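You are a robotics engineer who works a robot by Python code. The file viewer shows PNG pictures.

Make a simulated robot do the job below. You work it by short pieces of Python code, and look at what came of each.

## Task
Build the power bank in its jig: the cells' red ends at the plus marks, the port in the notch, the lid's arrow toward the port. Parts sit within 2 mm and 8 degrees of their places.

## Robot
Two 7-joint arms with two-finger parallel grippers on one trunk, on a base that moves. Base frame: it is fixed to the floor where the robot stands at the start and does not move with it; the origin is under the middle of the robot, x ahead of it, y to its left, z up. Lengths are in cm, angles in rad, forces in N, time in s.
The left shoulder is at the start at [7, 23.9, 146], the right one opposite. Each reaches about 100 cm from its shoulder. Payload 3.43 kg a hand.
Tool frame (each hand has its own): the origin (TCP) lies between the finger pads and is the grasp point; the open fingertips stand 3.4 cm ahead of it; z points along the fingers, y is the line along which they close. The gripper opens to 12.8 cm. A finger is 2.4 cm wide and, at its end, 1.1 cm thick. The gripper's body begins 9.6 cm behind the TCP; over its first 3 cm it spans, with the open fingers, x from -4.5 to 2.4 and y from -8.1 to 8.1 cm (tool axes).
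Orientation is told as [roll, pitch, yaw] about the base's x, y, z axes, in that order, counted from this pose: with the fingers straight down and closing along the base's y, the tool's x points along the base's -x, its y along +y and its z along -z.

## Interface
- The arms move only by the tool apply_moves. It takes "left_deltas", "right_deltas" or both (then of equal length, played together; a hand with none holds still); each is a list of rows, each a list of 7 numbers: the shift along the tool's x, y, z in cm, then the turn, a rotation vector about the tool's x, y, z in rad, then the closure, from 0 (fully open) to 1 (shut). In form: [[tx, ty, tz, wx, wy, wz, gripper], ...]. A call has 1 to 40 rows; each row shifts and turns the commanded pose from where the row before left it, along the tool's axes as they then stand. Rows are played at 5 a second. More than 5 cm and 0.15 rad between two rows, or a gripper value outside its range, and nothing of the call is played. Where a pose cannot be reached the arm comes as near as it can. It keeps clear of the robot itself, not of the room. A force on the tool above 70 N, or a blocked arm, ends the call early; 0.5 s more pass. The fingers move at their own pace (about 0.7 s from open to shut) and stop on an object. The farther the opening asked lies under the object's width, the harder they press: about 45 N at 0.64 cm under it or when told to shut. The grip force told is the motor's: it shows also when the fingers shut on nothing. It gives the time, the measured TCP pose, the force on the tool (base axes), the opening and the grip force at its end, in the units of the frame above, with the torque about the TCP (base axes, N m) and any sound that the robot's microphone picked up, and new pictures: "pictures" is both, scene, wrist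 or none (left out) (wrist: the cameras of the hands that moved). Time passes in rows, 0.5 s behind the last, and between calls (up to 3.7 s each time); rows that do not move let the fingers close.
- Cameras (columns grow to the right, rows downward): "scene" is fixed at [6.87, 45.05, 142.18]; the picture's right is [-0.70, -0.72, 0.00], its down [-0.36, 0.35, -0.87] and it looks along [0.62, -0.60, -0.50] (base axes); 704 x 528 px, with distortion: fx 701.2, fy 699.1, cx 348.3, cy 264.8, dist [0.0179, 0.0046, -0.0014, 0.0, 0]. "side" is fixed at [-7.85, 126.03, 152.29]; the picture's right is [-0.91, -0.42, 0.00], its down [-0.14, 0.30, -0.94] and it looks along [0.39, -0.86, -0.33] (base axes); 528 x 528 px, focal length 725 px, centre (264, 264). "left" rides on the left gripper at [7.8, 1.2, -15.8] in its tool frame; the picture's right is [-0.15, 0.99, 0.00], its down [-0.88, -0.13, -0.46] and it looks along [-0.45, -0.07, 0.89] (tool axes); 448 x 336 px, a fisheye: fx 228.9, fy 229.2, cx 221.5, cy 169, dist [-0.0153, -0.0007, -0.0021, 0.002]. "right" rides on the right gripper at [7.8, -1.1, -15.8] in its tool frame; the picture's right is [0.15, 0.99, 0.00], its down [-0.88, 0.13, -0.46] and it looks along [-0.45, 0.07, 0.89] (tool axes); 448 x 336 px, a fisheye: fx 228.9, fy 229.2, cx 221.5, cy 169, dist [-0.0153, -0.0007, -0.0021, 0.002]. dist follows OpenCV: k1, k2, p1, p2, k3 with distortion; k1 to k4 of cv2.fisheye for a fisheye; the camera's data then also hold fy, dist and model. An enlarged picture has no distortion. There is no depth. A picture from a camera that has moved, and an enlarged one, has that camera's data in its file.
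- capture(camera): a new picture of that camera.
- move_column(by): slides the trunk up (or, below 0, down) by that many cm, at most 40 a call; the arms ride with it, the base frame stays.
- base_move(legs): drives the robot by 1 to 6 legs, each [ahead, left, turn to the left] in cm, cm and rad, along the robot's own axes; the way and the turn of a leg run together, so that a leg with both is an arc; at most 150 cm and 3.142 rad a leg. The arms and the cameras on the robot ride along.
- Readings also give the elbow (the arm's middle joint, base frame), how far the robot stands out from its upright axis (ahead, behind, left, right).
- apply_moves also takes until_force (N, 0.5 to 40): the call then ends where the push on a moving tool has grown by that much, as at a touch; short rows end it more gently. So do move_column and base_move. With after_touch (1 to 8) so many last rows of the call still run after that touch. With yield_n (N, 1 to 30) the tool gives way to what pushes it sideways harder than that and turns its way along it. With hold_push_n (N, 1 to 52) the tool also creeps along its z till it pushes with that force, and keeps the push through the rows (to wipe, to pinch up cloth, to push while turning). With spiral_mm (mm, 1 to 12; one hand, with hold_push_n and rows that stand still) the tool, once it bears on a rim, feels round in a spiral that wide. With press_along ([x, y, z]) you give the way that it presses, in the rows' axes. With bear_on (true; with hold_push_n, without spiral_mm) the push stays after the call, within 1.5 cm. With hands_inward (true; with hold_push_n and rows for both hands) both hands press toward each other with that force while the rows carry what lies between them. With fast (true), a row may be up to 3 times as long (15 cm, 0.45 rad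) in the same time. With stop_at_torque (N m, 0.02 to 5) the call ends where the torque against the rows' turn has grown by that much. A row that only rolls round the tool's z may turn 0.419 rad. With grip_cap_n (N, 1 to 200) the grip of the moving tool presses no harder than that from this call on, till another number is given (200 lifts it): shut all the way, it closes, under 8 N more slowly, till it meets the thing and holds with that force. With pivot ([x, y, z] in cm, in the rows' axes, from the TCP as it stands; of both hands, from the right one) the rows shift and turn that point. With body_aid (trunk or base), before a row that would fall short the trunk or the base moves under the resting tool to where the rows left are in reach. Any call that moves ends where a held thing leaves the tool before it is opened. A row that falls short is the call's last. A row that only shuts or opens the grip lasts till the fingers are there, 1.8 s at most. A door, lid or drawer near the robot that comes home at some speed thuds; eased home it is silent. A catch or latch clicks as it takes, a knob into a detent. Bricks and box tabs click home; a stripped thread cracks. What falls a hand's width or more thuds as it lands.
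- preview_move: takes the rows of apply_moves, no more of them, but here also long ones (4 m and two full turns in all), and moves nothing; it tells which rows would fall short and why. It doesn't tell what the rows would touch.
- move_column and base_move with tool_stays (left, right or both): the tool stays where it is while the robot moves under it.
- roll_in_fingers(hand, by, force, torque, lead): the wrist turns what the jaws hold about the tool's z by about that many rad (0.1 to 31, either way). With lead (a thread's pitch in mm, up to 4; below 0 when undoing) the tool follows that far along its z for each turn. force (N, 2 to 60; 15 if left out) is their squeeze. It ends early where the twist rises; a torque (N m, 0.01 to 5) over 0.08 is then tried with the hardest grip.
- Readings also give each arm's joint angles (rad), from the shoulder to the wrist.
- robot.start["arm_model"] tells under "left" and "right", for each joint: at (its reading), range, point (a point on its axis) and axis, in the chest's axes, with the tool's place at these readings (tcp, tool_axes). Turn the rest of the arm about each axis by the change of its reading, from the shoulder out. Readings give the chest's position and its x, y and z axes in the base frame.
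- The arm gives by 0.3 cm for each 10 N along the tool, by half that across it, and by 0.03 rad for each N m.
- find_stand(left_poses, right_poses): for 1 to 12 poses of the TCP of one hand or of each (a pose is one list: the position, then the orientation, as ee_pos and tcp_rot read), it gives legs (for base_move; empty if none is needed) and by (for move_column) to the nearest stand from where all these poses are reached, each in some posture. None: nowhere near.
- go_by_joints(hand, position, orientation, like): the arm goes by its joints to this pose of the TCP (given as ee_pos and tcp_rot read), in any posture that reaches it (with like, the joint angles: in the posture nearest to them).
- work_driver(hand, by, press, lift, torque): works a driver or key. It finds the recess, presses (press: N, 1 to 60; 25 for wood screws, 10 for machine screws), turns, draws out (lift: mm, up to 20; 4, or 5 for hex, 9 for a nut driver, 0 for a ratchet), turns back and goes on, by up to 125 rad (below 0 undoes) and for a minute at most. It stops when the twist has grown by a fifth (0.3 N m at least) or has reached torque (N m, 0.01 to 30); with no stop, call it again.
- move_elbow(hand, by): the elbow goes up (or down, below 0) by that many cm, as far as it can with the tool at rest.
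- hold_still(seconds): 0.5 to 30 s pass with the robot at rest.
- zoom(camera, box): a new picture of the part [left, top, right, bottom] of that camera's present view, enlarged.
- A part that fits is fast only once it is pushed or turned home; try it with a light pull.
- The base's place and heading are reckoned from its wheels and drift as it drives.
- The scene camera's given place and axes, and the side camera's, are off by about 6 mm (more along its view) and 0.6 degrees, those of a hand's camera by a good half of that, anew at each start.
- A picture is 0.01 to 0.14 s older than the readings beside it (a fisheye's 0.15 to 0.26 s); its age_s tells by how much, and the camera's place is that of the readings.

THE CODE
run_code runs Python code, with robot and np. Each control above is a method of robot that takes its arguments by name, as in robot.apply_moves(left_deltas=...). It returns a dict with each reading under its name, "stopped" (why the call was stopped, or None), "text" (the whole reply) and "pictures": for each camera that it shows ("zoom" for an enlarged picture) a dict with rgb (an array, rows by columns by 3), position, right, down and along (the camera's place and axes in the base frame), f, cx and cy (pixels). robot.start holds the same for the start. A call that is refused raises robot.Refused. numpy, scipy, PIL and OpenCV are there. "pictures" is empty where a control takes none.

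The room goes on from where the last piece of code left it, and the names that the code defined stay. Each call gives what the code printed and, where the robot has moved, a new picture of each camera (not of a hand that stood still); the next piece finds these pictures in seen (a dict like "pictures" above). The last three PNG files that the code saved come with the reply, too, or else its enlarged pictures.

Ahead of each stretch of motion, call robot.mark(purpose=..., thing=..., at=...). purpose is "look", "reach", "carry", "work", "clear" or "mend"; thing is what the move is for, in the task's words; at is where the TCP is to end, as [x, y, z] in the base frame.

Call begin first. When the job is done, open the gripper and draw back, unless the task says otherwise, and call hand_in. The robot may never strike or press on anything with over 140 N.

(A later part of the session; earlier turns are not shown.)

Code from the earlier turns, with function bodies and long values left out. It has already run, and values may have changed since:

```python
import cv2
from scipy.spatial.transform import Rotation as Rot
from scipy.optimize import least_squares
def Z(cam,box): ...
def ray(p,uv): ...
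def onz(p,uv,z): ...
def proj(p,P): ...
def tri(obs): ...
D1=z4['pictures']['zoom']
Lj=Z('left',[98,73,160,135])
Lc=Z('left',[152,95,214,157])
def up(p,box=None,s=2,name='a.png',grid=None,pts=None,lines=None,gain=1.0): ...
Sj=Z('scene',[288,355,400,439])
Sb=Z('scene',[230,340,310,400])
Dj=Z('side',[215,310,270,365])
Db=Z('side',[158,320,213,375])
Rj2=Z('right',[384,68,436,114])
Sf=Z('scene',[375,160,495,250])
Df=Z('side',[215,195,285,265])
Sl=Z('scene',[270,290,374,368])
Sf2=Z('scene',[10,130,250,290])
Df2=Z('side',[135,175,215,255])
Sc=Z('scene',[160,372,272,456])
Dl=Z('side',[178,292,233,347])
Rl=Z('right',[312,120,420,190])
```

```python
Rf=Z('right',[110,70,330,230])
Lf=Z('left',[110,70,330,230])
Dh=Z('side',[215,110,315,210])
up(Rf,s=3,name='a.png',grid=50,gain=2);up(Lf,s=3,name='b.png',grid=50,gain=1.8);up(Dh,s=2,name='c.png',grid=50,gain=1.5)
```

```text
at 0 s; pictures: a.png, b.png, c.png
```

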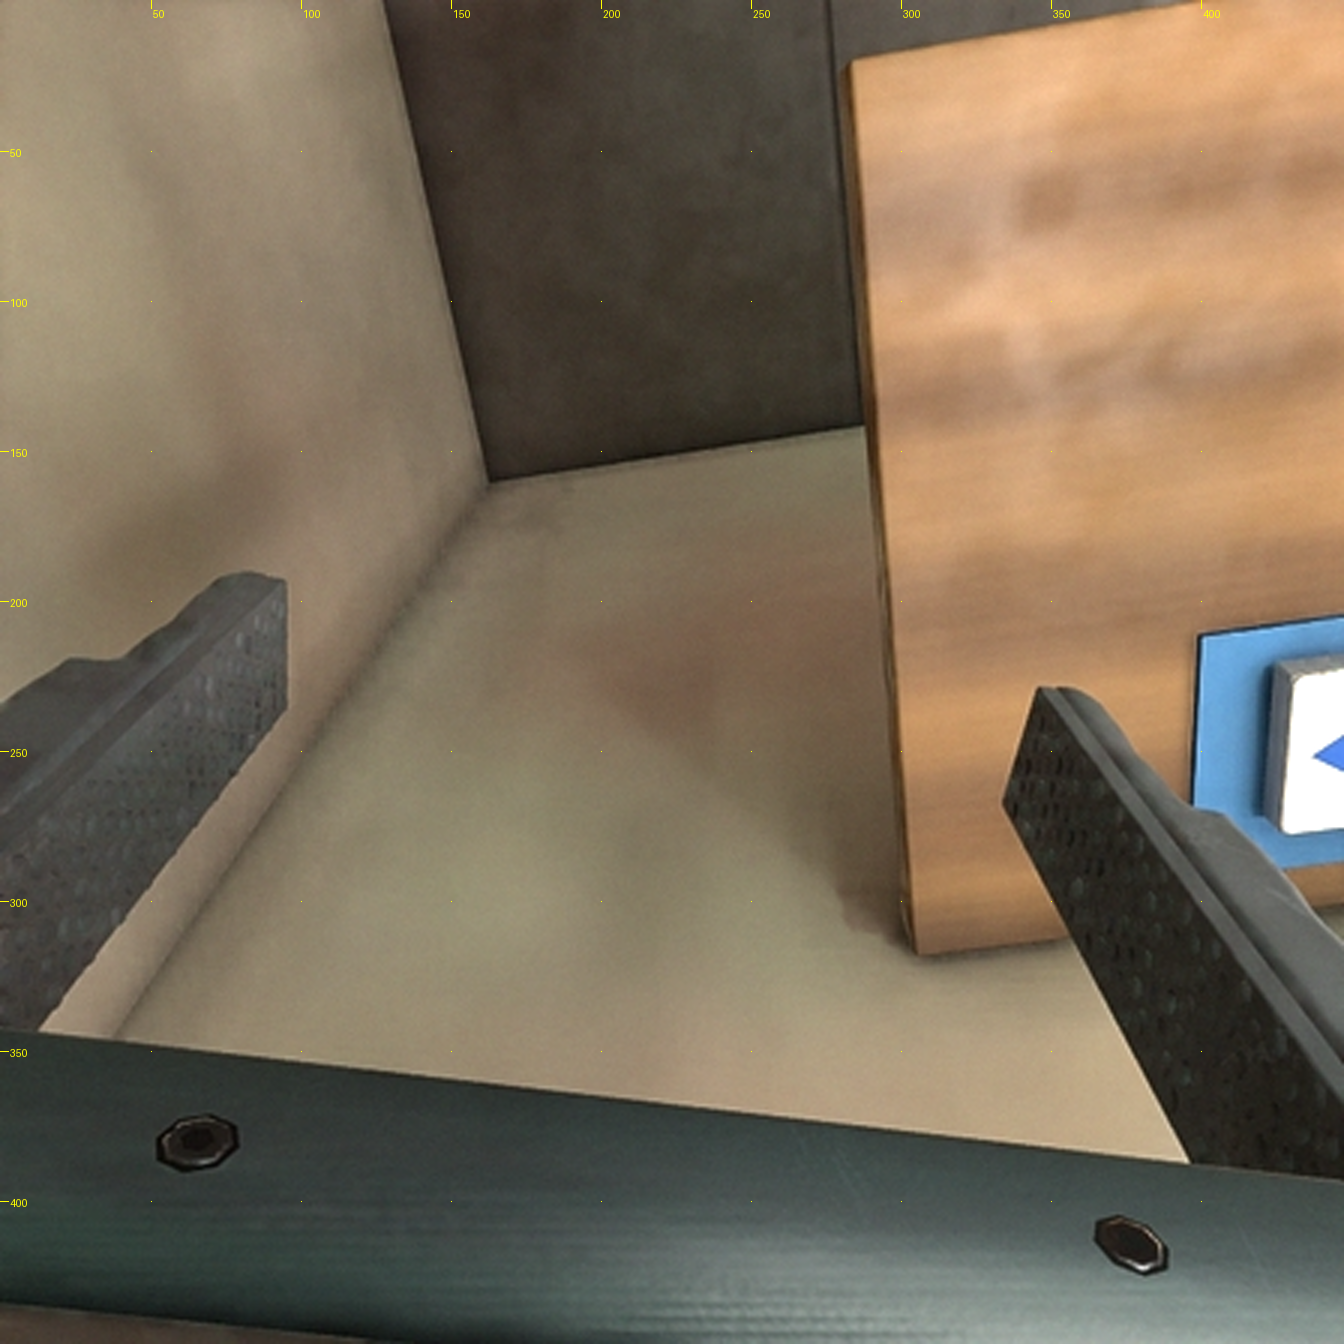

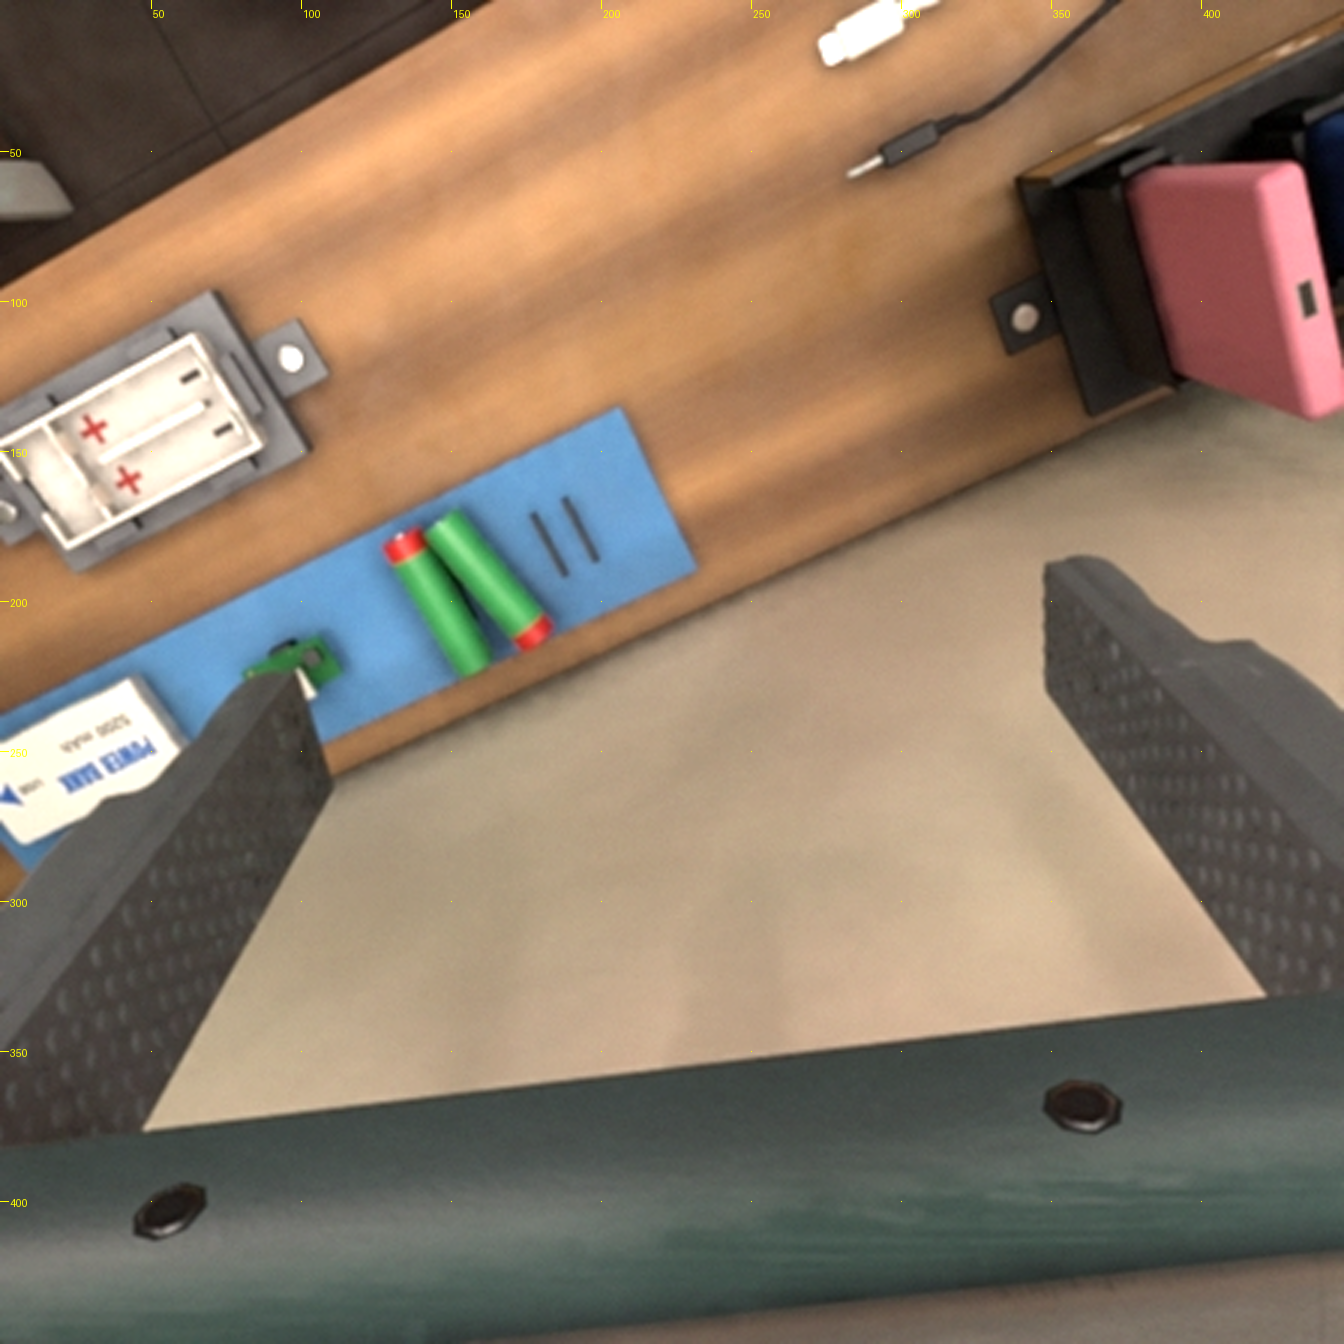

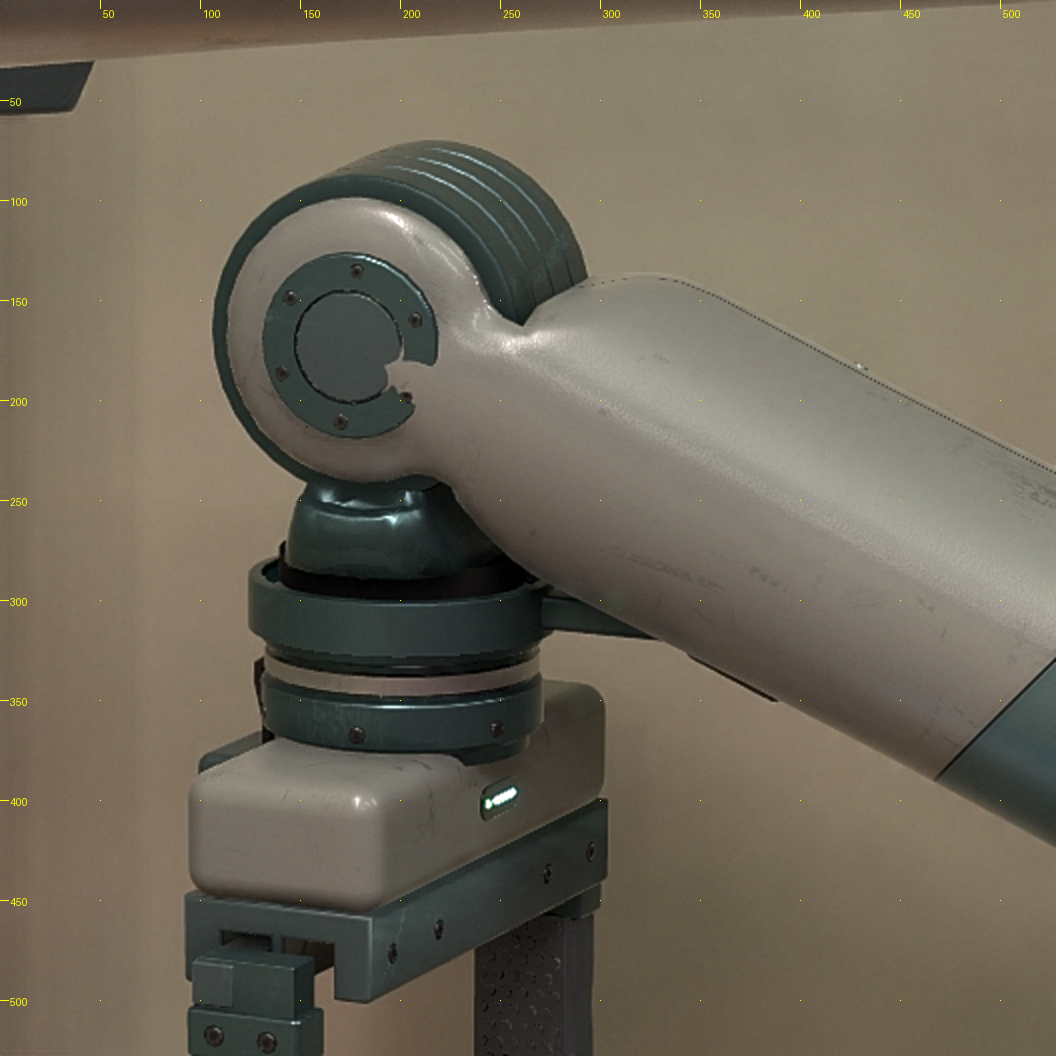

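```python
R0=np.array([[-1,0,0],[0,1,0],[0,0,-1]],float)
def Rtool(rpy): return Rot.from_euler('xyz',rpy).as_matrix()@R0
def px(u,v,s,x0=0,y0=0): return np.array([(u+0.5)/s-0.5+x0,(v+0.5)/s-0.5+y0])
CAMS=['scene','side','left','right']
corr={c:np.zeros(6) for c in CAMS}
def fix(p,cam,c=None):
    c=corr[cam] if c is None else c
    A=np.stack([p['right'],p['down'],p['along']],1)
    U,_,Vt=np.linalg.svd(A);A=U@Vt
    q=dict(p); q['position']=np.array(p['position'])+A@c[:3]
    B=A@Rot.from_rotvec(c[3:]).as_matrix()
    q['right'],q['down'],q['along']=B[:,0],B[:,1],B[:,2]
    return q
OBS=[] # name, pic, cam, uv, sigma
def add(p,cam,s,d,sig=0.8,x0=0,y0=0):
    for n,(u,v) in d.items(): OBS.append((n,p,cam,px(u,v,s,x0,y0),sig))
add(Sj,'scene',2,dict(A=(750,99),B=(1152,244),C=(654,829),D=(226,656),p1=(666,407),p2=(865,482),bn=(303,1025),bf=(1054,171),m1a=(425,653),m1b=(452,664),m2a=(630,735),m2b=(657,746)))
add(Dj,'side',2,dict(A=(415,253),B=(817,280),C=(686,647),D=(260,617),p1=(463,463),p2=(662,476),bn=(437,862)))
add(Lj,'left',3,dict(A=(470,1106),B=(244,791),C=(857,451),D=(1067,791),p1=(661,895),p2=(555,740),bn=(1150,527),bf=(281,996),m1a=(927,767),m1b=(915,746),m2a=(825,607),m2b=(813,586)))
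add(Rj2,'right',3,dict(A=(183,992),B=(286,614),C=(1113,481),D=(940,880),m1a=(751,815),m1b=(759,792),m2a=(824,630),m2b=(833,605)))
add(Sl,'scene',2,dict(ar0=(889,244),ar1=(789,272),ar2=(894,306),mat1=(668,141),mat2=(1260,331),lidC=(618,846),lidD=(231,708)))
add(Dl,'side',2,dict(ar0=(613,242),ar1=(544,271),ar2=(650,277),mat1=(314,254),mat2=(910,291),lidC=(650,647),lidD=(259,622),tc=(324,35)))
add(Rl,'right',3,dict(ar0=(180,761),ar1=(230,786),ar2=(236,723),mat2=(28,594),bf=(742,88),u1=(998,744),u2=(1019,675),u3=(1098,666),u4=(1075,736)))
add(Sb,'scene',2,dict(u1=(592,317),u2=(747,374),u3=(633,476),u4=(478,417),d1=(756,458),d2=(733,559),d3=(675,580),d4=(682,609),d5=(649,631)))
add(Db,'side',2,dict(u1=(565,180),u2=(686,188),u3=(658,238),u4=(535,231),d1=(697,245),d2=(723,287),d3=(696,301),d4=(711,312),d5=(699,324),r1=(236,834),r2=(524,856),r3=(518,868),r4=(230,847),r5=(198,902),r6=(488,923),r7=(482,936),r8=(191,915)))
add(Sc,'scene',2,dict(r1=(417,707),r2=(675,825),r3=(654,846),r4=(394,728),r5=(306,808),r6=(566,930),r7=(544,951),r8=(282,829)))
add(Lc,'left',3,dict(r1=(1028,741),r2=(899,497),r3=(924,486),r4=(1052,730),r5=(1148,685),r6=(1020,439),r7=(1045,427),r8=(1172,673),d3=(20,1031),d4=(26,1004),d5=(53,997),mat3=(1248,82)))
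add(Lf,'left',3,dict(mat3=(620,406),mat4=(697,570)),0.6)
add(Rf,'right',3,dict(tc=(917,954),mat2=(1200,635)),0.6)
FING=[] # hand pose, width, (sx,sy), pic, cam, uv
def addf(st,hand,p,cam,s,d,sig=1.0,x0=0,y0=0):
    for (sx,sy),(u,v) in d.items(): FING.append((np.array(st[hand+'_ee_pos']),Rtool(st[hand+'_tcp_rot']),st[hand+'_gripper_width'],(sx,sy),p,cam,px(u,v,s,x0,y0),sig,hand))
st0=robot.start
addf(st0,'right',Sf,'scene',2,{(1,1):(429,911),(1,-1):(1099,600),(-1,-1):(957,545)},1.5)
addf(st0,'right',Df,'side',2,{(1,1):(463,943),(1,-1):(803,720),(-1,-1):(675,701)},1.5)
addf(st0,'left',Sf2,'scene',2,{(1,1):(302,803),(1,-1):(1168,508),(-1,-1):(1080,460)},1.5)
addf(st0,'left',Df2,'side',2,{(1,1):(385,848),(1,-1):(896,592),(-1,-1):(747,571)},1.5)
addf(st0,'right',Rf,'right',3,{(1,1):(1039,687),(-1,1):(1002,803),(1,-1):(286,580),(-1,-1):(288,708)},0.5)
addf(st0,'left',Lf,'left',3,{(1,1):(1044,563),(-1,1):(1045,690),(1,-1):(297,671),(-1,-1):(335,787)},0.5)
def bundle(verbose=True):
    global PTS,FP,HOFF
    names=sorted({o[0] for o in OBS if sum(1 for q in OBS if q[0]==o[0])>=2 and len({tuple(q[1]['position']) for q in OBS if q[0]==o[0]})>=2})
    X0=[tri([(fix(p,c),uv) for n,p,c,uv,s in OBS if n==k])[0] for k in names]
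    idx={n:i for i,n in enumerate(names)}
    def res(x,lab=None):
        cs={c:x[6*i:6*i+6] for i,c in enumerate(CAMS)}; fp=x[24:27]; ho={'left':x[27:30],'right':x[30:33]}; X=x[33:].reshape(-1,3); r=[];cache={}
        def F(p,c):
            if id(p) not in cache:
                q=fix(p,c,cs[c])
                if c in ho: q['position']=q['position']+ho[c]
                cache[id(p)]=q
            return cache[id(p)]
        for n,p,c,uv,s in OBS:
            if n in idx:
                e=(proj(F(p,c),X[idx[n]])[0]-uv); r+=list(e/s)
                if lab is not None: lab.append((n,c,e))
        for P,R,w,(sx,sy),p,c,uv,s,h in FING:
            e=proj(F(p,c),P+ho[h]+R@np.array([sx*fp[0],sy*(w/2+fp[1]),fp[2]]))[0]-uv; r+=list(e/s)
            if lab is not None: lab.append((h+str((sx,sy)),c,e))
        for c in CAMS:
            k=1 if c in('scene','side') else 0.55
            r+=list(cs[c][:3]/(np.array([0.5,0.5,0.9])*k))+list(cs[c][3:]/(0.009*k))
        r+=list((fp-[1.2,0,3.4])/[0.1,0.05,0.05])+list(x[27:33]/0.05)
        return np.array(r)
    x0=np.concatenate([np.concatenate([corr[c] for c in CAMS]),[1.2,0,3.4],np.zeros(6),np.ravel(X0)])
    sol=least_squares(res,x0,loss='soft_l1',f_scale=2,x_scale='jac')
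    x=sol.x
    for i,c in enumerate(CAMS): corr[c]=x[6*i:6*i+6]
    FP=x[24:27];HOFF=x[27:33];PTS={n:x[33+3*i:36+3*i] for n,i in idx.items()}
    lab=[];res(x,lab)
    print('rms',np.sqrt(np.mean([e@e for _,_,e in lab])),'FP',FP,'HOFF',HOFF)
    for c in CAMS: print(c,corr[c][:3],np.degrees(corr[c][3:]))
    print([(n,c,e.round(1).tolist()) for n,c,e in lab if np.linalg.norm(e)>1.5])
    if verbose:
        for n in names: print(n,PTS[n])
bundle()
```

```text
rms 0.3491930290056191 FP [1.164 0.083 3.403] HOFF [ 0.01   0.003 -0.005 -0.01   0.     0.004]
scene [ 0.352  0.053 -0.011] [ 0.486 -0.798 -0.555]
side [-0.175 -0.196  0.765] [ 0.051  0.008 -0.482]
left [-0.006  0.043 -0.275] [-0.375  0.204  0.143]
right [ 0.269 -0.008  0.055] [0.108 0.139 0.031]
[]
A [57.65  -3.012 88.292]
B [53.296 -4.347 88.262]
C [50.499  4.842 88.264]
D [54.865  6.173 88.289]
ar0 [ 68.588 -10.959  87.696]
ar1 [68.917 -9.834 87.686]
ar2 [ 67.683 -10.213  87.685]
bf [56.147 -5.873 86.711]
bn [52.02   7.709 86.715]
d1 [64.458  3.483 87.353]
d2 [63.648  4.319 87.354]
d3 [63.743  4.763 87.351]
d4 [63.456  4.923 87.343]
d5 [63.421  5.244 87.341]
lidC [63.754 -2.973 86.526]
lidD [68.145 -1.649 86.517]
m1a [54.417  4.147 87.405]
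m1b [54.14   4.06  87.394]
m2a [52.289  3.502 87.396]
m2b [52.016  3.419 87.388]
mat1 [ 73.384 -12.014  86.283]
mat2 [ 66.256 -14.198  86.255]
p1 [55.489  0.11  87.423]
p2 [53.364 -0.528 87.428]
r1 [62.352 16.596 86.61 ]
r2 [59.465 15.733 86.608]
r3 [59.367 16.023 86.621]
r4 [62.248 16.897 86.623]
r5 [61.92  18.029 86.602]
r6 [59.037 17.162 86.601]
r7 [58.939 17.452 86.614]
r8 [61.818 18.331 86.619]
tc [ 77.307 -19.097  85.965]
u1 [65.917  3.817 87.988]
u2 [64.62   3.401 87.977]
u3 [64.225  4.723 87.986]
u4 [65.534  5.127 87.986]
at 0 s; pictures: none, as the robot has not moved
```

```python
def caseframe():
    global O,ea,eb,TH
    P=PTS;O=(P['A']+P['B']+P['C']+P['D'])/4
    v=(P['D']-P['A']+P['C']-P['B']);TH=np.arctan2(v[1],v[0])-np.pi/2
    eb=np.array([np.cos(TH),np.sin(TH),0]);ea=np.array([-np.sin(TH),np.cos(TH),0])
    print('O',O,'TH',TH,np.degrees(TH))
caseframe()
def loc(P): d=np.array(P)-O; return np.array([d@eb,d@ea,P[2]])   # b: toward wall, a: toward minus end
def wor(b,a,z): return np.array([*(O+b*eb+a*ea)[:2],z])
for n in PTS: print(n,loc(PTS[n]))
def T(*obs):
    X,e=tri([(fix(p,c),px(u,v,s)) for p,c,s,(u,v) in obs]); return loc(X),e
s_=lambda uv:(Sj,'scene',2,uv);d_=lambda uv:(Dj,'side',2,uv);l_=lambda uv:(Lj,'left',3,uv);r_=lambda uv:(Rj2,'right',3,uv)
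print('plus tab1 top inner',T(s_((677,231)),d_((438,317)),r_((435,907))),T(s_((758,256)),d_((518,321)),r_((458,836))))
print('plus tab1 bot',T(s_((678,335)),d_((439,425)),l_((622,955))),T(s_((757,363)),d_((519,429)),l_((582,895))))
print('plus tab2 top inner',T(s_((877,301)),d_((636,329))),T(s_((959,330)),d_((715,333))))
print('minus tab1 top inner',T(s_((307,625)),d_((333,569)),r_((983,824))),T(s_((391,657)),d_((416,573)),r_((1016,750))))
print('minus tab2 top inner',T(s_((515,709)),d_((538,582)),r_((1072,631))),T(s_((601,741)),d_((621,586)),r_((1104,552))))
print('notch top inner',T(s_((870,158)),d_((545,269)),l_((414,994)),r_((225,871))),T(s_((1006,205)),d_((679,277)),l_((339,890)),r_((262,744))))
print('notch bot inner',T(s_((872,226)),d_((546,340)),l_((438,985))),T(s_((1004,274)),l_((361,880))))
print('divider',T(s_((490,663)),d_((477,584)),l_((896,675))),T(s_((514,672)),d_((503,586)),l_((883,654))),T(s_((763,361)),d_((553,392)),l_((578,847))),T(s_((785,370)),d_((577,393)),l_((565,827))))
print('cross wall top bay side',T(s_((649,231)),l_((597,1017)),r_((364,948))),T(s_((1020,368)),l_((396,728)),r_((475,600))))
print('inner corners',T(s_((756,117)),l_((474,1087)),r_((203,976))),T(s_((256,652)),l_((1043,784))))
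def onzl(p,c,s,uv,z): return loc(onz(fix(p,c),px(*uv,s),z))
print('board top corners',[onzl(Sb,'scene',2,uv,87.345) for uv in [(395,602),(620,692),(950,381),(729,297)]])
print('board bottom edge',T((Sb,'scene',2,(404,616)),(Db,'side',2,(529,346))))
print('inductor',T((Sb,'scene',2,(606,601)),(Db,'side',2,(682,299))),T((Sb,'scene',2,(530,574)),(Db,'side',2,(621,297))),T((Sb,'scene',2,(662,552)),(Db,'side',2,(694,276))))
print('wall floor',onzl(Rf,'right',3,(489,483),0),onzl(Rf,'right',3,(862,426),0))
print('table back',onzl(Rl,'right',3,(190,968),85.97),onzl(Rl,'right',3,(1340,829),85.97))
print('table front',onzl(Rf,'right',3,(850,60),85.97))
```

```text
O [54.078  0.914 88.277] TH 0.2949605419707808 16.89999417781712
A [ 2.277 -4.795 88.292]
B [-2.277 -4.806 88.262]
C [-2.282  4.799 88.264]
D [ 2.282  4.803 88.289]
ar0 [ 10.432 -15.578  87.696]
ar1 [ 11.074 -14.597  87.686]
ar2 [  9.783 -14.602  87.685]
bf [ 0.007 -7.096 86.711]
bn [ 0.006  7.1   86.715]
d1 [10.679 -0.56  87.353]
d2 [10.147  0.476 87.354]
d3 [10.367  0.873 87.351]
d4 [10.139  1.109 87.343]
d5 [10.199  1.427 87.341]
lidC [ 8.129 -6.532 86.526]
lidD [12.715 -6.541 86.517]
m1a [ 1.265  2.995 87.405]
m1b [ 0.975  2.992 87.394]
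m2a [-0.959  2.996 87.396]
m2b [-1.245  2.996 87.388]
mat1 [ 14.714 -17.982  86.283]
mat2 [  7.26  -17.999  86.255]
p1 [ 1.117 -1.179 87.423]
p2 [-1.102 -1.172 87.428]
r1 [12.476 12.6   86.61 ]
r2 [ 9.463 12.613 86.608]
r3 [ 9.453 12.919 86.621]
r4 [12.464 12.918 86.623]
r5 [12.479 14.096 86.602]
r6 [ 9.468 14.105 86.601]
r7 [ 9.459 14.411 86.614]
r8 [12.47  14.415 86.619]
tc [ 16.409 -25.899  85.965]
u1 [12.172 -0.664 87.988]
u2 [10.81  -0.685 87.977]
u3 [10.817  0.695 87.986]
u4 [12.186  0.701 87.986]
plus tab1 top inner (array([ 1.567, -2.179, 88.706]), [0.01, 0.01, 0.01]) (array([ 0.683, -2.211, 88.719]), [0.0, 0.01, 0.01])
plus tab1 bot (array([ 1.545, -2.149, 87.431]), [0.01, 0.02, 0.02]) (array([ 0.654, -2.133, 87.451]), [0.02, 0.01, 0.01])
plus tab2 top inner (array([-0.644, -2.203, 88.712]), [0.0, 0.0]) (array([-1.529, -2.222, 88.712]), [0.0, 0.0])
minus tab1 top inner (array([ 1.556,  4.486, 88.738]), [0.02, 0.01, 0.02]) (array([ 0.669,  4.47 , 88.744]), [0.02, 0.02, 0.01])
minus tab2 top inner (array([-0.663,  4.502, 88.746]), [0.02, 0.02, 0.02]) (array([-1.54 ,  4.464, 88.74 ]), [0.02, 0.02, 0.01])
notch top inner (array([ 0.774, -4.599, 88.244]), [0.02, 0.04, 0.06, 0.03]) (array([-0.751, -4.6  , 88.251]), [0.03, 0.03, 0.06, 0.03])
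notch bot inner (array([ 0.782, -4.673, 87.372]), [0.01, 0.01, 0.01]) (array([-0.75 , -4.65 , 87.406]), [0.03, 0.03])
divider (array([ 0.134,  3.68 , 88.3  ]), [0.01, 0.01, 0.0]) (array([-0.143,  3.693, 88.312]), [0.01, 0.01, 0.0]) (array([ 0.137, -1.347, 88.273]), [0.01, 0.01, 0.0]) (array([-0.134, -1.318, 88.297]), [0.01, 0.01, 0.01])
cross wall top bay side (array([ 2.063, -2.509, 88.28 ]), [0.02, 0.02, 0.01]) (array([-2.067, -2.505, 88.261]), [0.01, 0.01, 0.01])
inner corners (array([ 2.097, -4.589, 88.291]), [0.03, 0.01, 0.03]) (array([ 2.072,  4.592, 88.277]), [0.01, 0.01])
board top corners [array([11.948,  2.071, 87.345]), array([ 9.973,  2.089, 87.345]), array([ 9.987, -2.019, 87.345]), array([11.967, -2.035, 87.345])]
board bottom edge (array([11.951,  1.998, 87.196]), [0.03, 0.03])
inductor (array([10.304,  1.753, 87.787]), [0.0, 0.0]) (array([10.987,  1.731, 87.748]), [0.0, 0.0]) (array([10.332,  1.049, 87.735]), [0.0, 0.0])
wall floor [ 16.944 -51.789   0.   ] [ 16.92  -15.782   0.   ]
table back [ 16.432 -14.04   85.97 ] [16.505  9.05  85.97 ]
table front [ -6.944 -25.984  85.97 ]
at 0 s; pictures: none, as the robot has not moved
```

```python
AM=robot.start['arm_model']
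def fk(hand,q,st):
    m=AM[hand];R=np.eye(3);t=np.zeros(3);pts=[];axs=[]
    for i in range(7):
        p=R@np.array(m['point'][i])+t;a=R@np.array(m['axis'][i]);a/=np.linalg.norm(a)
        pts.append(p);axs.append(a)
        Ri=Rot.from_rotvec(a*(q[i]-m['at'][i])).as_matrix()
        R=Ri@R;t=Ri@(t-p)+p
    C=np.array(st['chest axes']).T;c=np.array(st['chest position'])
    return np.array(pts)@C.T+c,np.array(axs)@C.T,C@(R@np.array(m['tcp'])+t)+c,C@R@np.array(m['tool_axes']).T
pts,axs,tcp,Rt=fk('right',st0['right_joint angles'],st0);print(pts,axs,tcp)
def circ(c,ax,r,n=48):
    ax=np.array(ax,float);ax/=np.linalg.norm(ax);u=np.cross(ax,[0.1,0.2,0.97]);u/=np.linalg.norm(u);v=np.cross(ax,u)
    t=np.linspace(0,2*np.pi,n+1)[:,None];return np.array(c)+r*(np.cos(t)*u+np.sin(t)*v)
def boxlines(c,R,lo,hi):
    import itertools
    V=[np.array(v) for v in itertools.product(*zip(lo,hi))];L=[]
    for i in range(8):
        for k in (1,2,4):
            if not i&k: L.append(np.array([c+R@V[i],c+R@V[i|k]]))
    return L
Sh=Z('scene',[350,0,570,165])
P=np.array(st0['right_ee_pos']);R=Rtool(st0['right_tcp_rot']);W=P-23.6*R[:,2]
Ls=[circ(W+s*axs[5],axs[5],4.3) for s in(-5,5)]+boxlines(P,R,[-2.6,-7.2,-16],[2.6,7.2,-10.4])+[circ(P-19*R[:,2],R[:,2],4.3)]
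up(Sh,s=2,name='a.png',gain=1.6,lines=[proj(fix(Sh,'scene'),L) for L in Ls])
up(Dh,s=2,name='b.png',gain=1.6,lines=[proj(fix(Dh,'side'),L) for L in Ls])
print('R button',T((Sc,'scene',2,(1168,499)),(Db,'side',2,(799,587)),(Rj2,'right',3,(878,1237))))
print('L minus',T((Sc,'scene',2,(1031,609)),(Rj2,'right',3,(1006,1234))))
print('R far',onzl(Lc,'left',3,(703,1080),87.2),'L far',onzl(Lc,'left',3,(937,975),87.2))
print('R near',onzl(Lc,'left',3,(405,579),87.2),'L near',onzl(Lc,'left',3,(558,520),87.2))
```

```text
[[  7.05  -16.32  146.041]
 [  7.05  -23.93  146.035]
 [ 14.183 -26.47  135.655]
 [ 33.551 -31.892 113.161]
 [ 44.687 -31.261 114.638]
 [ 65.443 -28.392 123.855]
 [ 65.458 -28.396 118.355]] [[-0.    -1.     0.   ]
 [-0.824  0.    -0.566]
 [ 0.555 -0.198 -0.808]
 [ 0.022 -0.968  0.252]
 [ 0.907  0.125  0.403]
 [ 0.136 -0.991  0.001]
 [ 0.003 -0.    -1.   ]] [ 65.499 -28.397 100.254]
R button (array([ 7.749,  7.495, 87.283]), [0.01, 0.02, 0.02])
L minus (array([ 7.962,  9.333, 87.3  ]), [0.03, 0.03])
R far [14.246  7.502 87.2  ] L far [14.282 10.523 87.2  ]
R near [ 7.826  7.479 87.2  ] L near [ 7.982  9.307 87.2  ]
at 0 s; pictures: a.png, b.png
```

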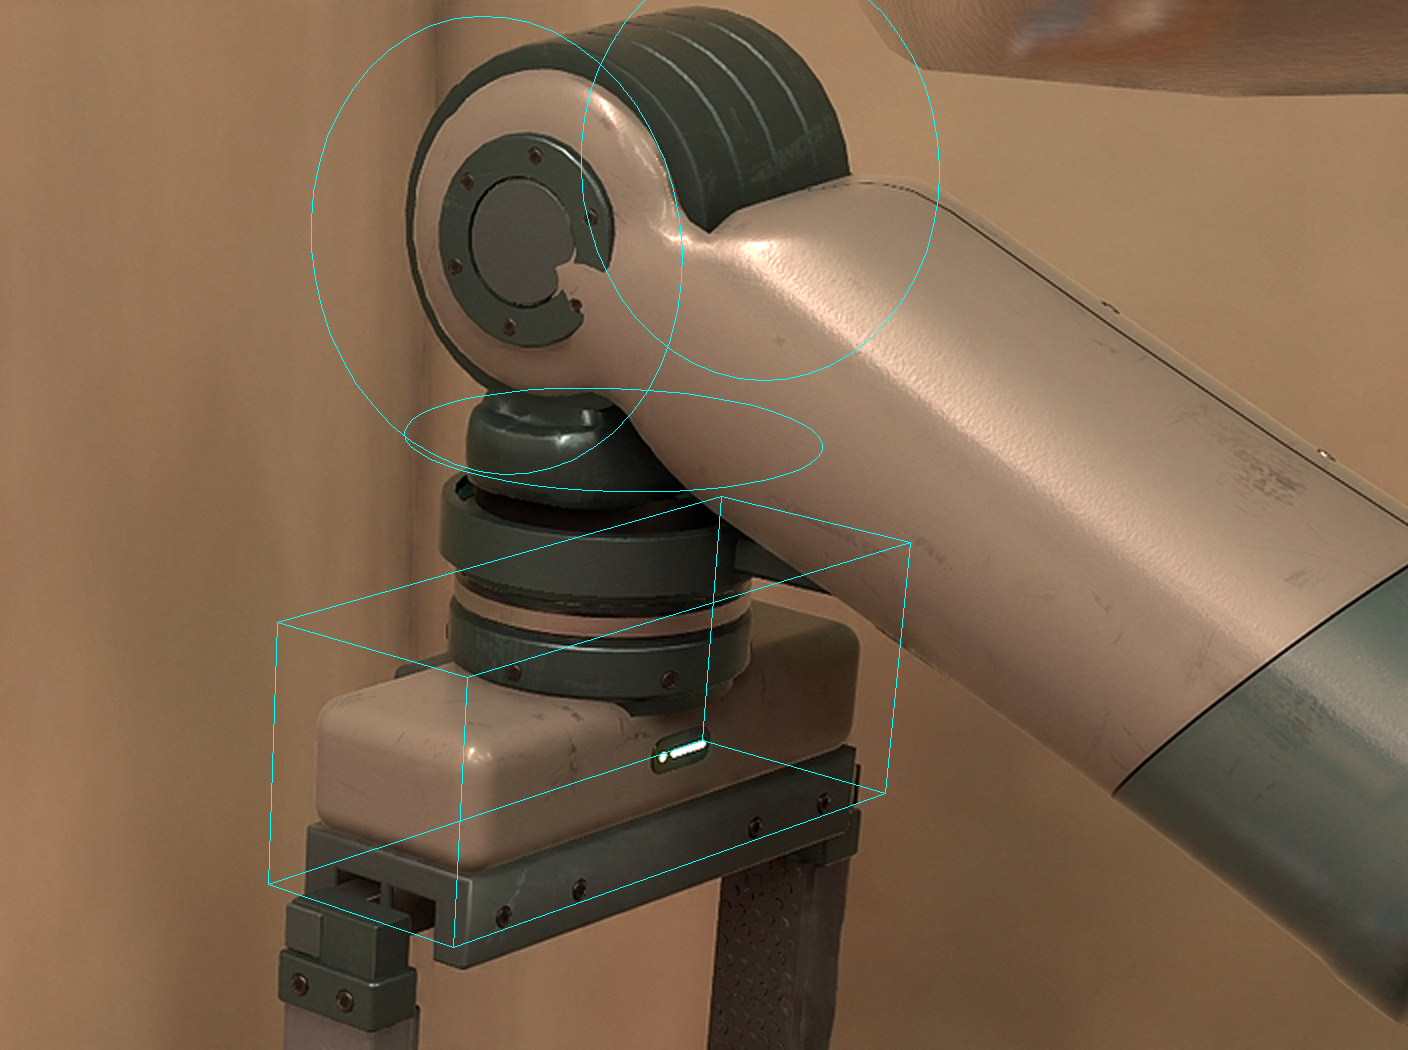

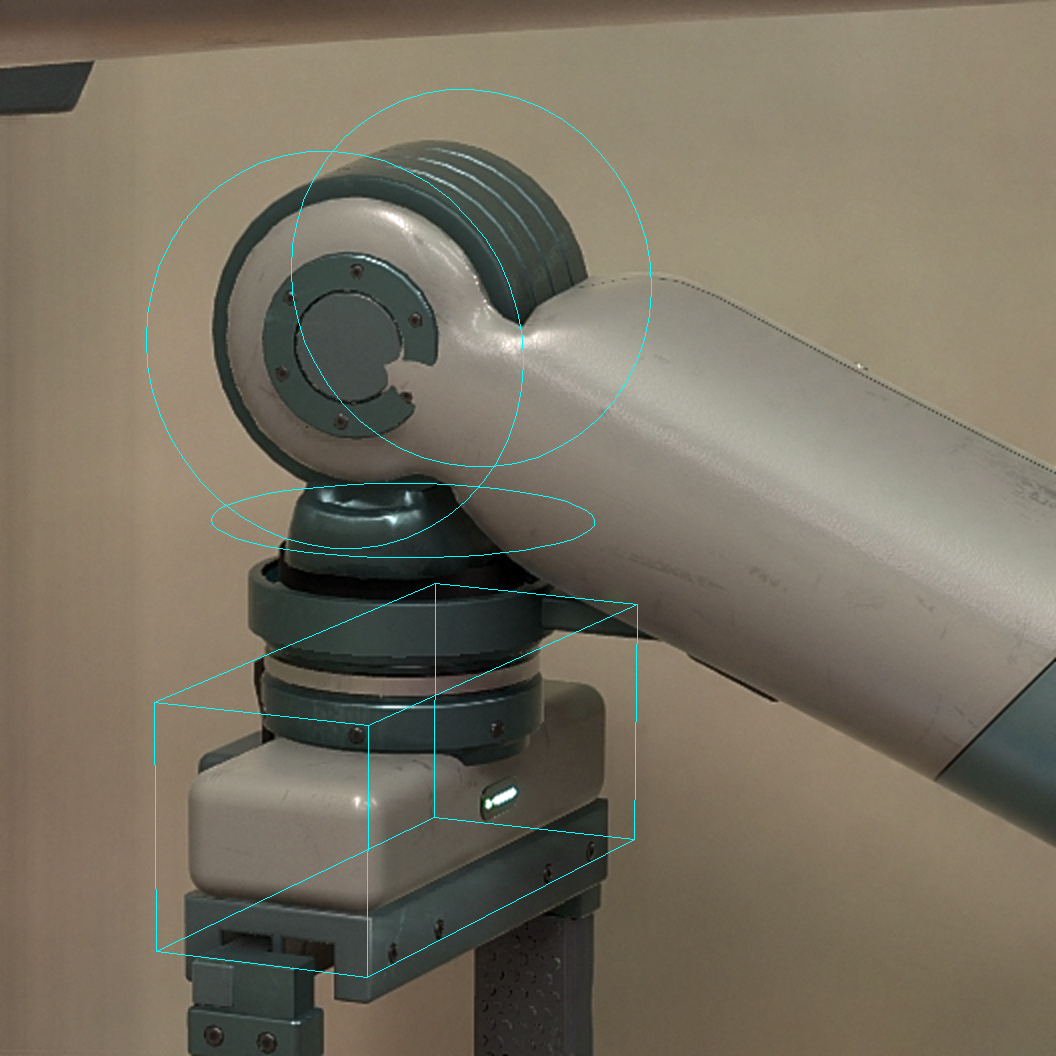

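```python
from scipy.spatial import ConvexHull
from scipy.ndimage import map_coordinates, gaussian_filter
def cellpts(c,ax,L=6.44,r=0.92,ch=0.07,n=90):
    ax=np.array(ax)/np.linalg.norm(ax)
    return np.vstack([circ(c+s*ax*(L/2-d),ax,rr,n) for s in(-1,1) for d,rr in((0,r-ch),(ch,r))])
def hull(p,X):
    uv=proj(p,X);h=ConvexHull(uv).vertices;return uv[np.append(h,h[0])]
def axv(yaw,pitch=0): return np.cos(pitch)*(np.cos(yaw)*eb+np.sin(yaw)*ea)+np.array([0,0,np.sin(pitch)])
def cellmask(p):
    im=cv2.GaussianBlur(p['rgb'].astype(np.float32),(0,0),0.8);r,g,b=im[...,0],im[...,1],im[...,2]
    return ((g>1.25*r)&(g>1.2*b))|((r>2.6*g)&(r>1.8*b))
def contour(p):
    m=cellmask(p).astype(np.uint8);m=cv2.morphologyEx(m,cv2.MORPH_CLOSE,np.ones((5,5),np.uint8))
    cs,_=cv2.findContours(m,cv2.RETR_EXTERNAL,cv2.CHAIN_APPROX_NONE);return max(cs,key=cv2.contourArea)[:,0].astype(float)
def sd(H,Q):
    e=H[1:]-H[:-1];n=np.stack([e[:,1],-e[:,0]],1);n/=np.linalg.norm(n,axis=1)[:,None]+1e-12
    return (Q@n.T-(H[:-1]*n).sum(1)).max(1)
views=[(fix(Sc,'scene'),contour(Sc)[::3]),(fix(Db,'side'),contour(Db)[::3]),(fix(Lc,'left'),contour(Lc)[::3])]
def two(x): return [cellpts(wor(*x[0:3]),axv(x[3]),x[8],x[9]),cellpts(wor(*x[4:7]),axv(x[7]),x[8],x[9])]
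def rs(x):
    X=two(x);return np.concatenate([np.minimum(sd(hull(p,X[0]),Q),sd(hull(p,X[1]),Q))+0.5 for p,Q in views])
sol=least_squares(rs,[11.05,7.49,87.22,0,11.15,9.93,87.22,0.19,6.44,0.92],loss='cauchy',f_scale=1);CX=sol.x;print(CX,np.median(abs(sol.fun)))
up(Sc,s=2,name='a.png',gain=1.6,lines=[hull(views[0][0],X) for X in two(CX)])
def rows_from(P0,Ra,poses):
    rows=[]
    for P,R,g in poses:
        rows.append([*(Ra.T@(P-P0)),*Rot.from_matrix(Ra.T@R).as_rotvec(),g]);P0,Ra=P,R
    return [[float(v) for v in r] for r in rows]
def Ryaw(y): return Rtool([0,0,TH+y])
for h in('left','right'):
    ps=[(wor(9,10,98),Ryaw(np.pi/2+0.19),0.1),(wor(9.3,10,91),Ryaw(np.pi/2+0.19),0.1),(wor(1,1,97),Ryaw(0),0.5),(wor(9.3,7.5,91),Ryaw(-np.pi/2),0.1),(wor(1,1,97),Ryaw(0),0.5),(wor(10.4,-11.3,90.5),Ryaw(0),0.1)]
    r=robot.preview_move(**{h+'_deltas':rows_from(np.array(st0[h+'_ee_pos']),Rtool(st0[h+'_tcp_rot']),ps)});print(h,r)
print('corner line',[loc(onz(fix(Sf,'scene'),px(375,1000,2),z)) for z in(60,65,70,75,80)])
```

```text
[11.005  7.51  87.333 -0.003 11.074  9.948 87.362  0.198  6.421  0.879] 0.7068800126216885
left {'stopped': None, 'text': 'left hand would fall short: row 4 (row 4: joint 7 at its end (1 is at the shoulder); short by 1.3 cm and 0.175 rad; another posture of the arm reaches the last pose; with body_aid the robot looks for a place from which the rows are in reach)', 'left hand would fall short': 'row 4 (row 4: joint 7 at its end (1 is at the shoulder); short by 1.3 cm and 0.175 rad; another posture of the arm reaches the last pose; with body_aid the robot looks for a place from which the rows are in reach)', 'pictures': {}}
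right {'stopped': None, 'text': 'right hand would fall short: row 1, 2, 3 (row 1: the arm would meet the other arm; short by 1.8 cm and 0.087 rad; another posture of the arm reaches the last pose; with body_aid the robot looks for a place from which the rows are in reach)', 'right hand would fall short': 'row 1, 2, 3 (row 1: the arm would meet the other arm; short by 1.8 cm and 0.087 rad; another posture of the arm reaches the last pose; with body_aid the robot looks for a place from which the rows are in reach)', 'pictures': {}}
corner line [array([ 31.674, -85.164,  60.   ]), array([ 27.757, -76.582,  65.   ]), array([ 23.841, -68.001,  70.   ]), array([ 19.925, -59.419,  75.   ]), array([ 16.008, -50.838,  80.   ])]
at 0 s; pictures: scene, side, a.png
```

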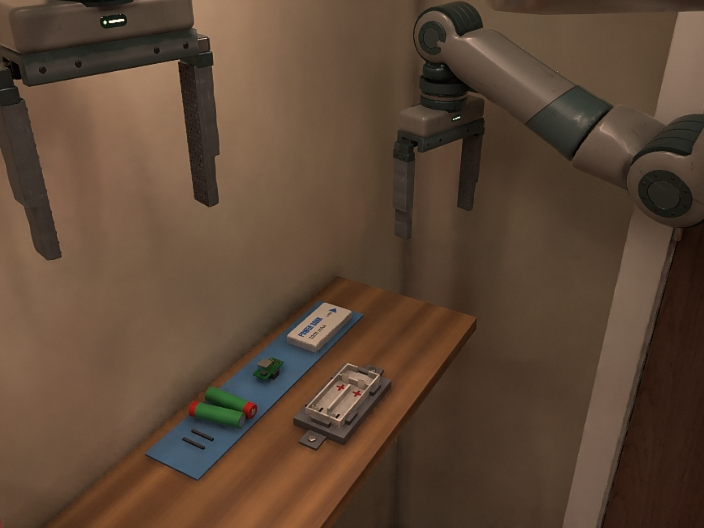

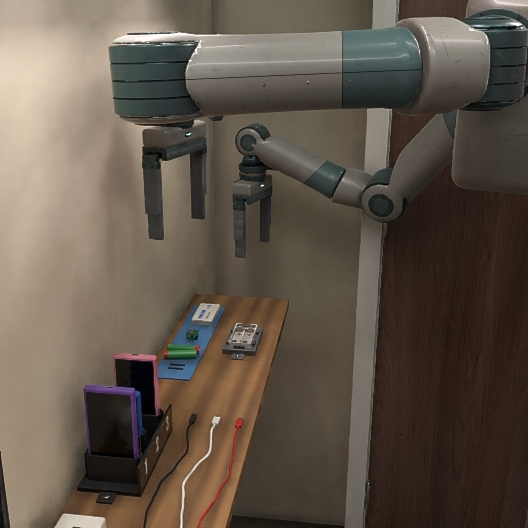

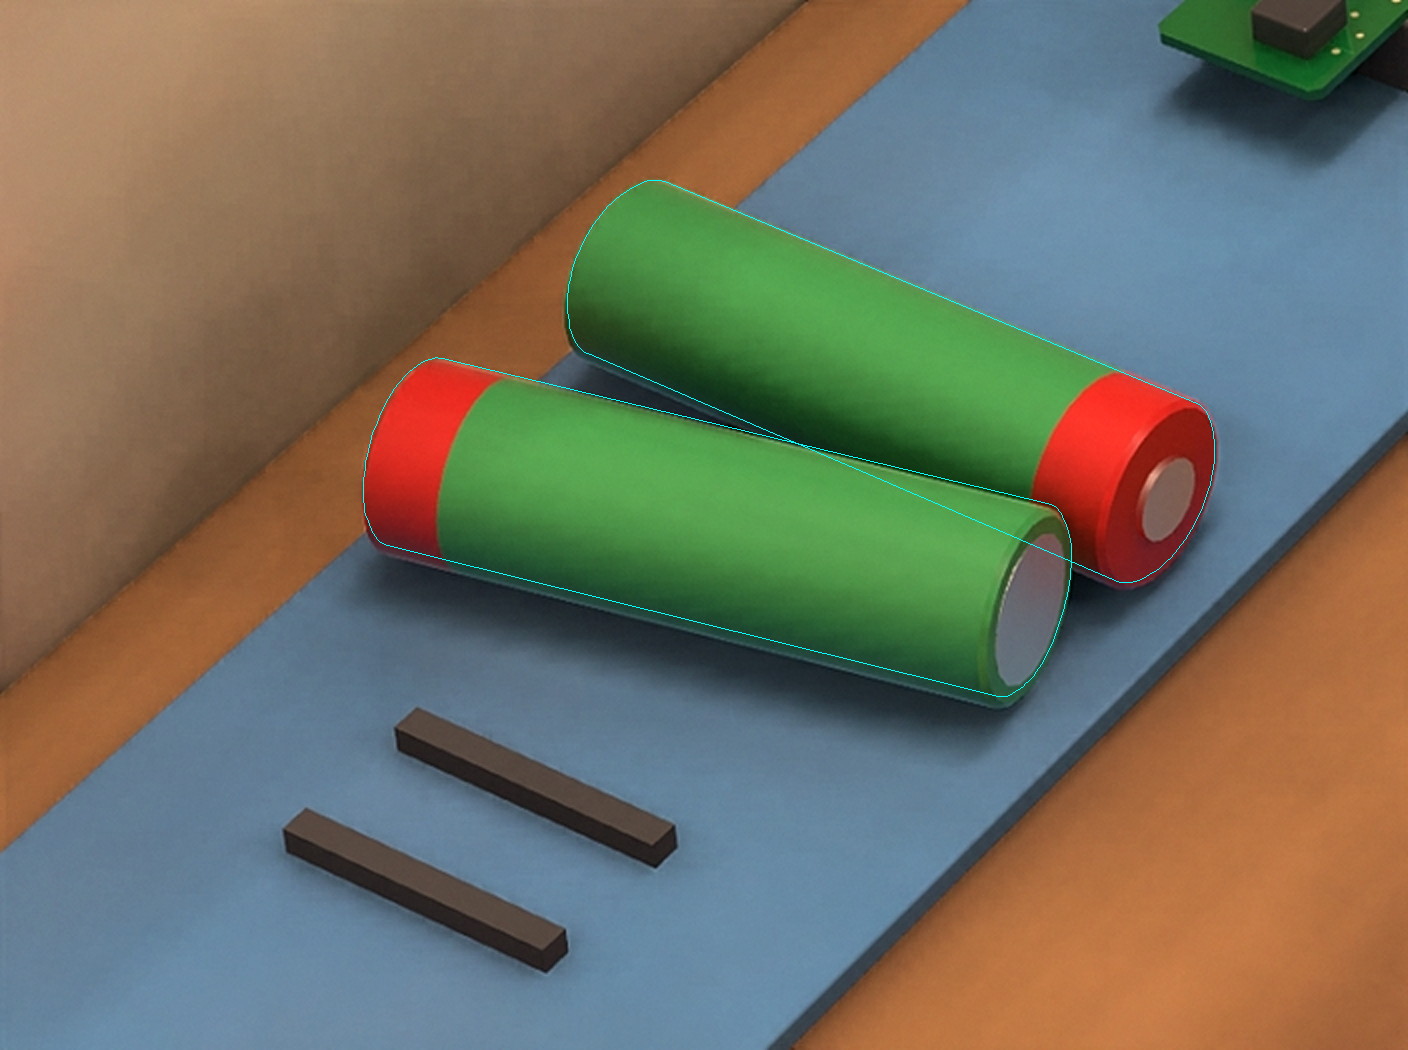

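```python
def edge_pts(p,H,rng=5,step=4,sig=0.9,thr=2.0):
    im=gaussian_filter(np.sqrt(p['rgb'].astype(float))*16,(sig,sig,0));out=[]
    seg=np.linalg.norm(np.diff(H,axis=0),axis=1);s=np.r_[0,np.cumsum(seg)]
    for t in np.arange(step/2,s[-1],step):
        i=min(np.searchsorted(s,t)-1,len(seg)-1);e=(H[i+1]-H[i])/seg[i];q=H[i]+e*(t-s[i]);n=np.array([e[1],-e[0]])
        d=np.arange(-rng,rng+.01,0.25);U=q+d[:,None]*n
        if U.min()<1 or U[:,0].max()>im.shape[1]-2 or U[:,1].max()>im.shape[0]-2: continue
        v=np.stack([map_coordinates(im[...,k],[U[:,1],U[:,0]],order=1) for k in range(3)],1)
        g=np.linalg.norm(gaussian_filter(np.gradient(v,0.25,axis=0),(2,0)),axis=1);j=g.argmax()
        if 0<j<len(d)-1 and g[j]>thr: out.append(U[j])
    return np.array(out).reshape(-1,2)
x=np.array([11.02,7.5,87.26,0,11.12,9.94,87.26,0.198,6.44,0.92])
for rng in(5,3,2.5):
    V=[]
    for p,_ in views:
        Hs=[hull(p,X) for X in two(x)]
        for k in(0,1):
            Q=edge_pts(p,Hs[k],rng);V.append((p,k,Q[sd(Hs[1-k],Q)>4]))
    sol=least_squares(lambda x:np.concatenate([sd(hull(p,two(x)[k]),Q) for p,k,Q in V]),x,loss='cauchy',f_scale=0.5);x=sol.x;print(x,np.median(abs(sol.fun)))
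CX=x
up(Sc,s=2,name='a.png',gain=1.6,lines=[hull(views[0][0],X) for X in two(CX)])
print(loc(PTS['mat3']) if 'mat3' in PTS else T((Lc,'left',3,(1248,82)),(D1,'side',1,(163,425))))
Sw=Z('scene',[340,380,460,520]);Dw=Z('side',[180,215,250,305])
up(Sw,s=1,name='b.png',gain=3,grid=50);up(Dw,s=1,name='c.png',gain=2,grid=50)
```

```text
[11.009  7.53  87.298 -0.002 11.117  9.925 87.241  0.194  6.405  0.92 ] 0.1787594643775492
[11.011  7.529 87.297 -0.002 11.114  9.923 87.242  0.194  6.409  0.921] 0.22295791692593525
[11.01   7.53  87.298 -0.002 11.113  9.923 87.241  0.194  6.41   0.92 ] 0.2257510221317034
(array([ 7.225, 17.978, 86.328]), [0.0, 0.0])
at 0 s; pictures: a.png, b.png, c.png
```

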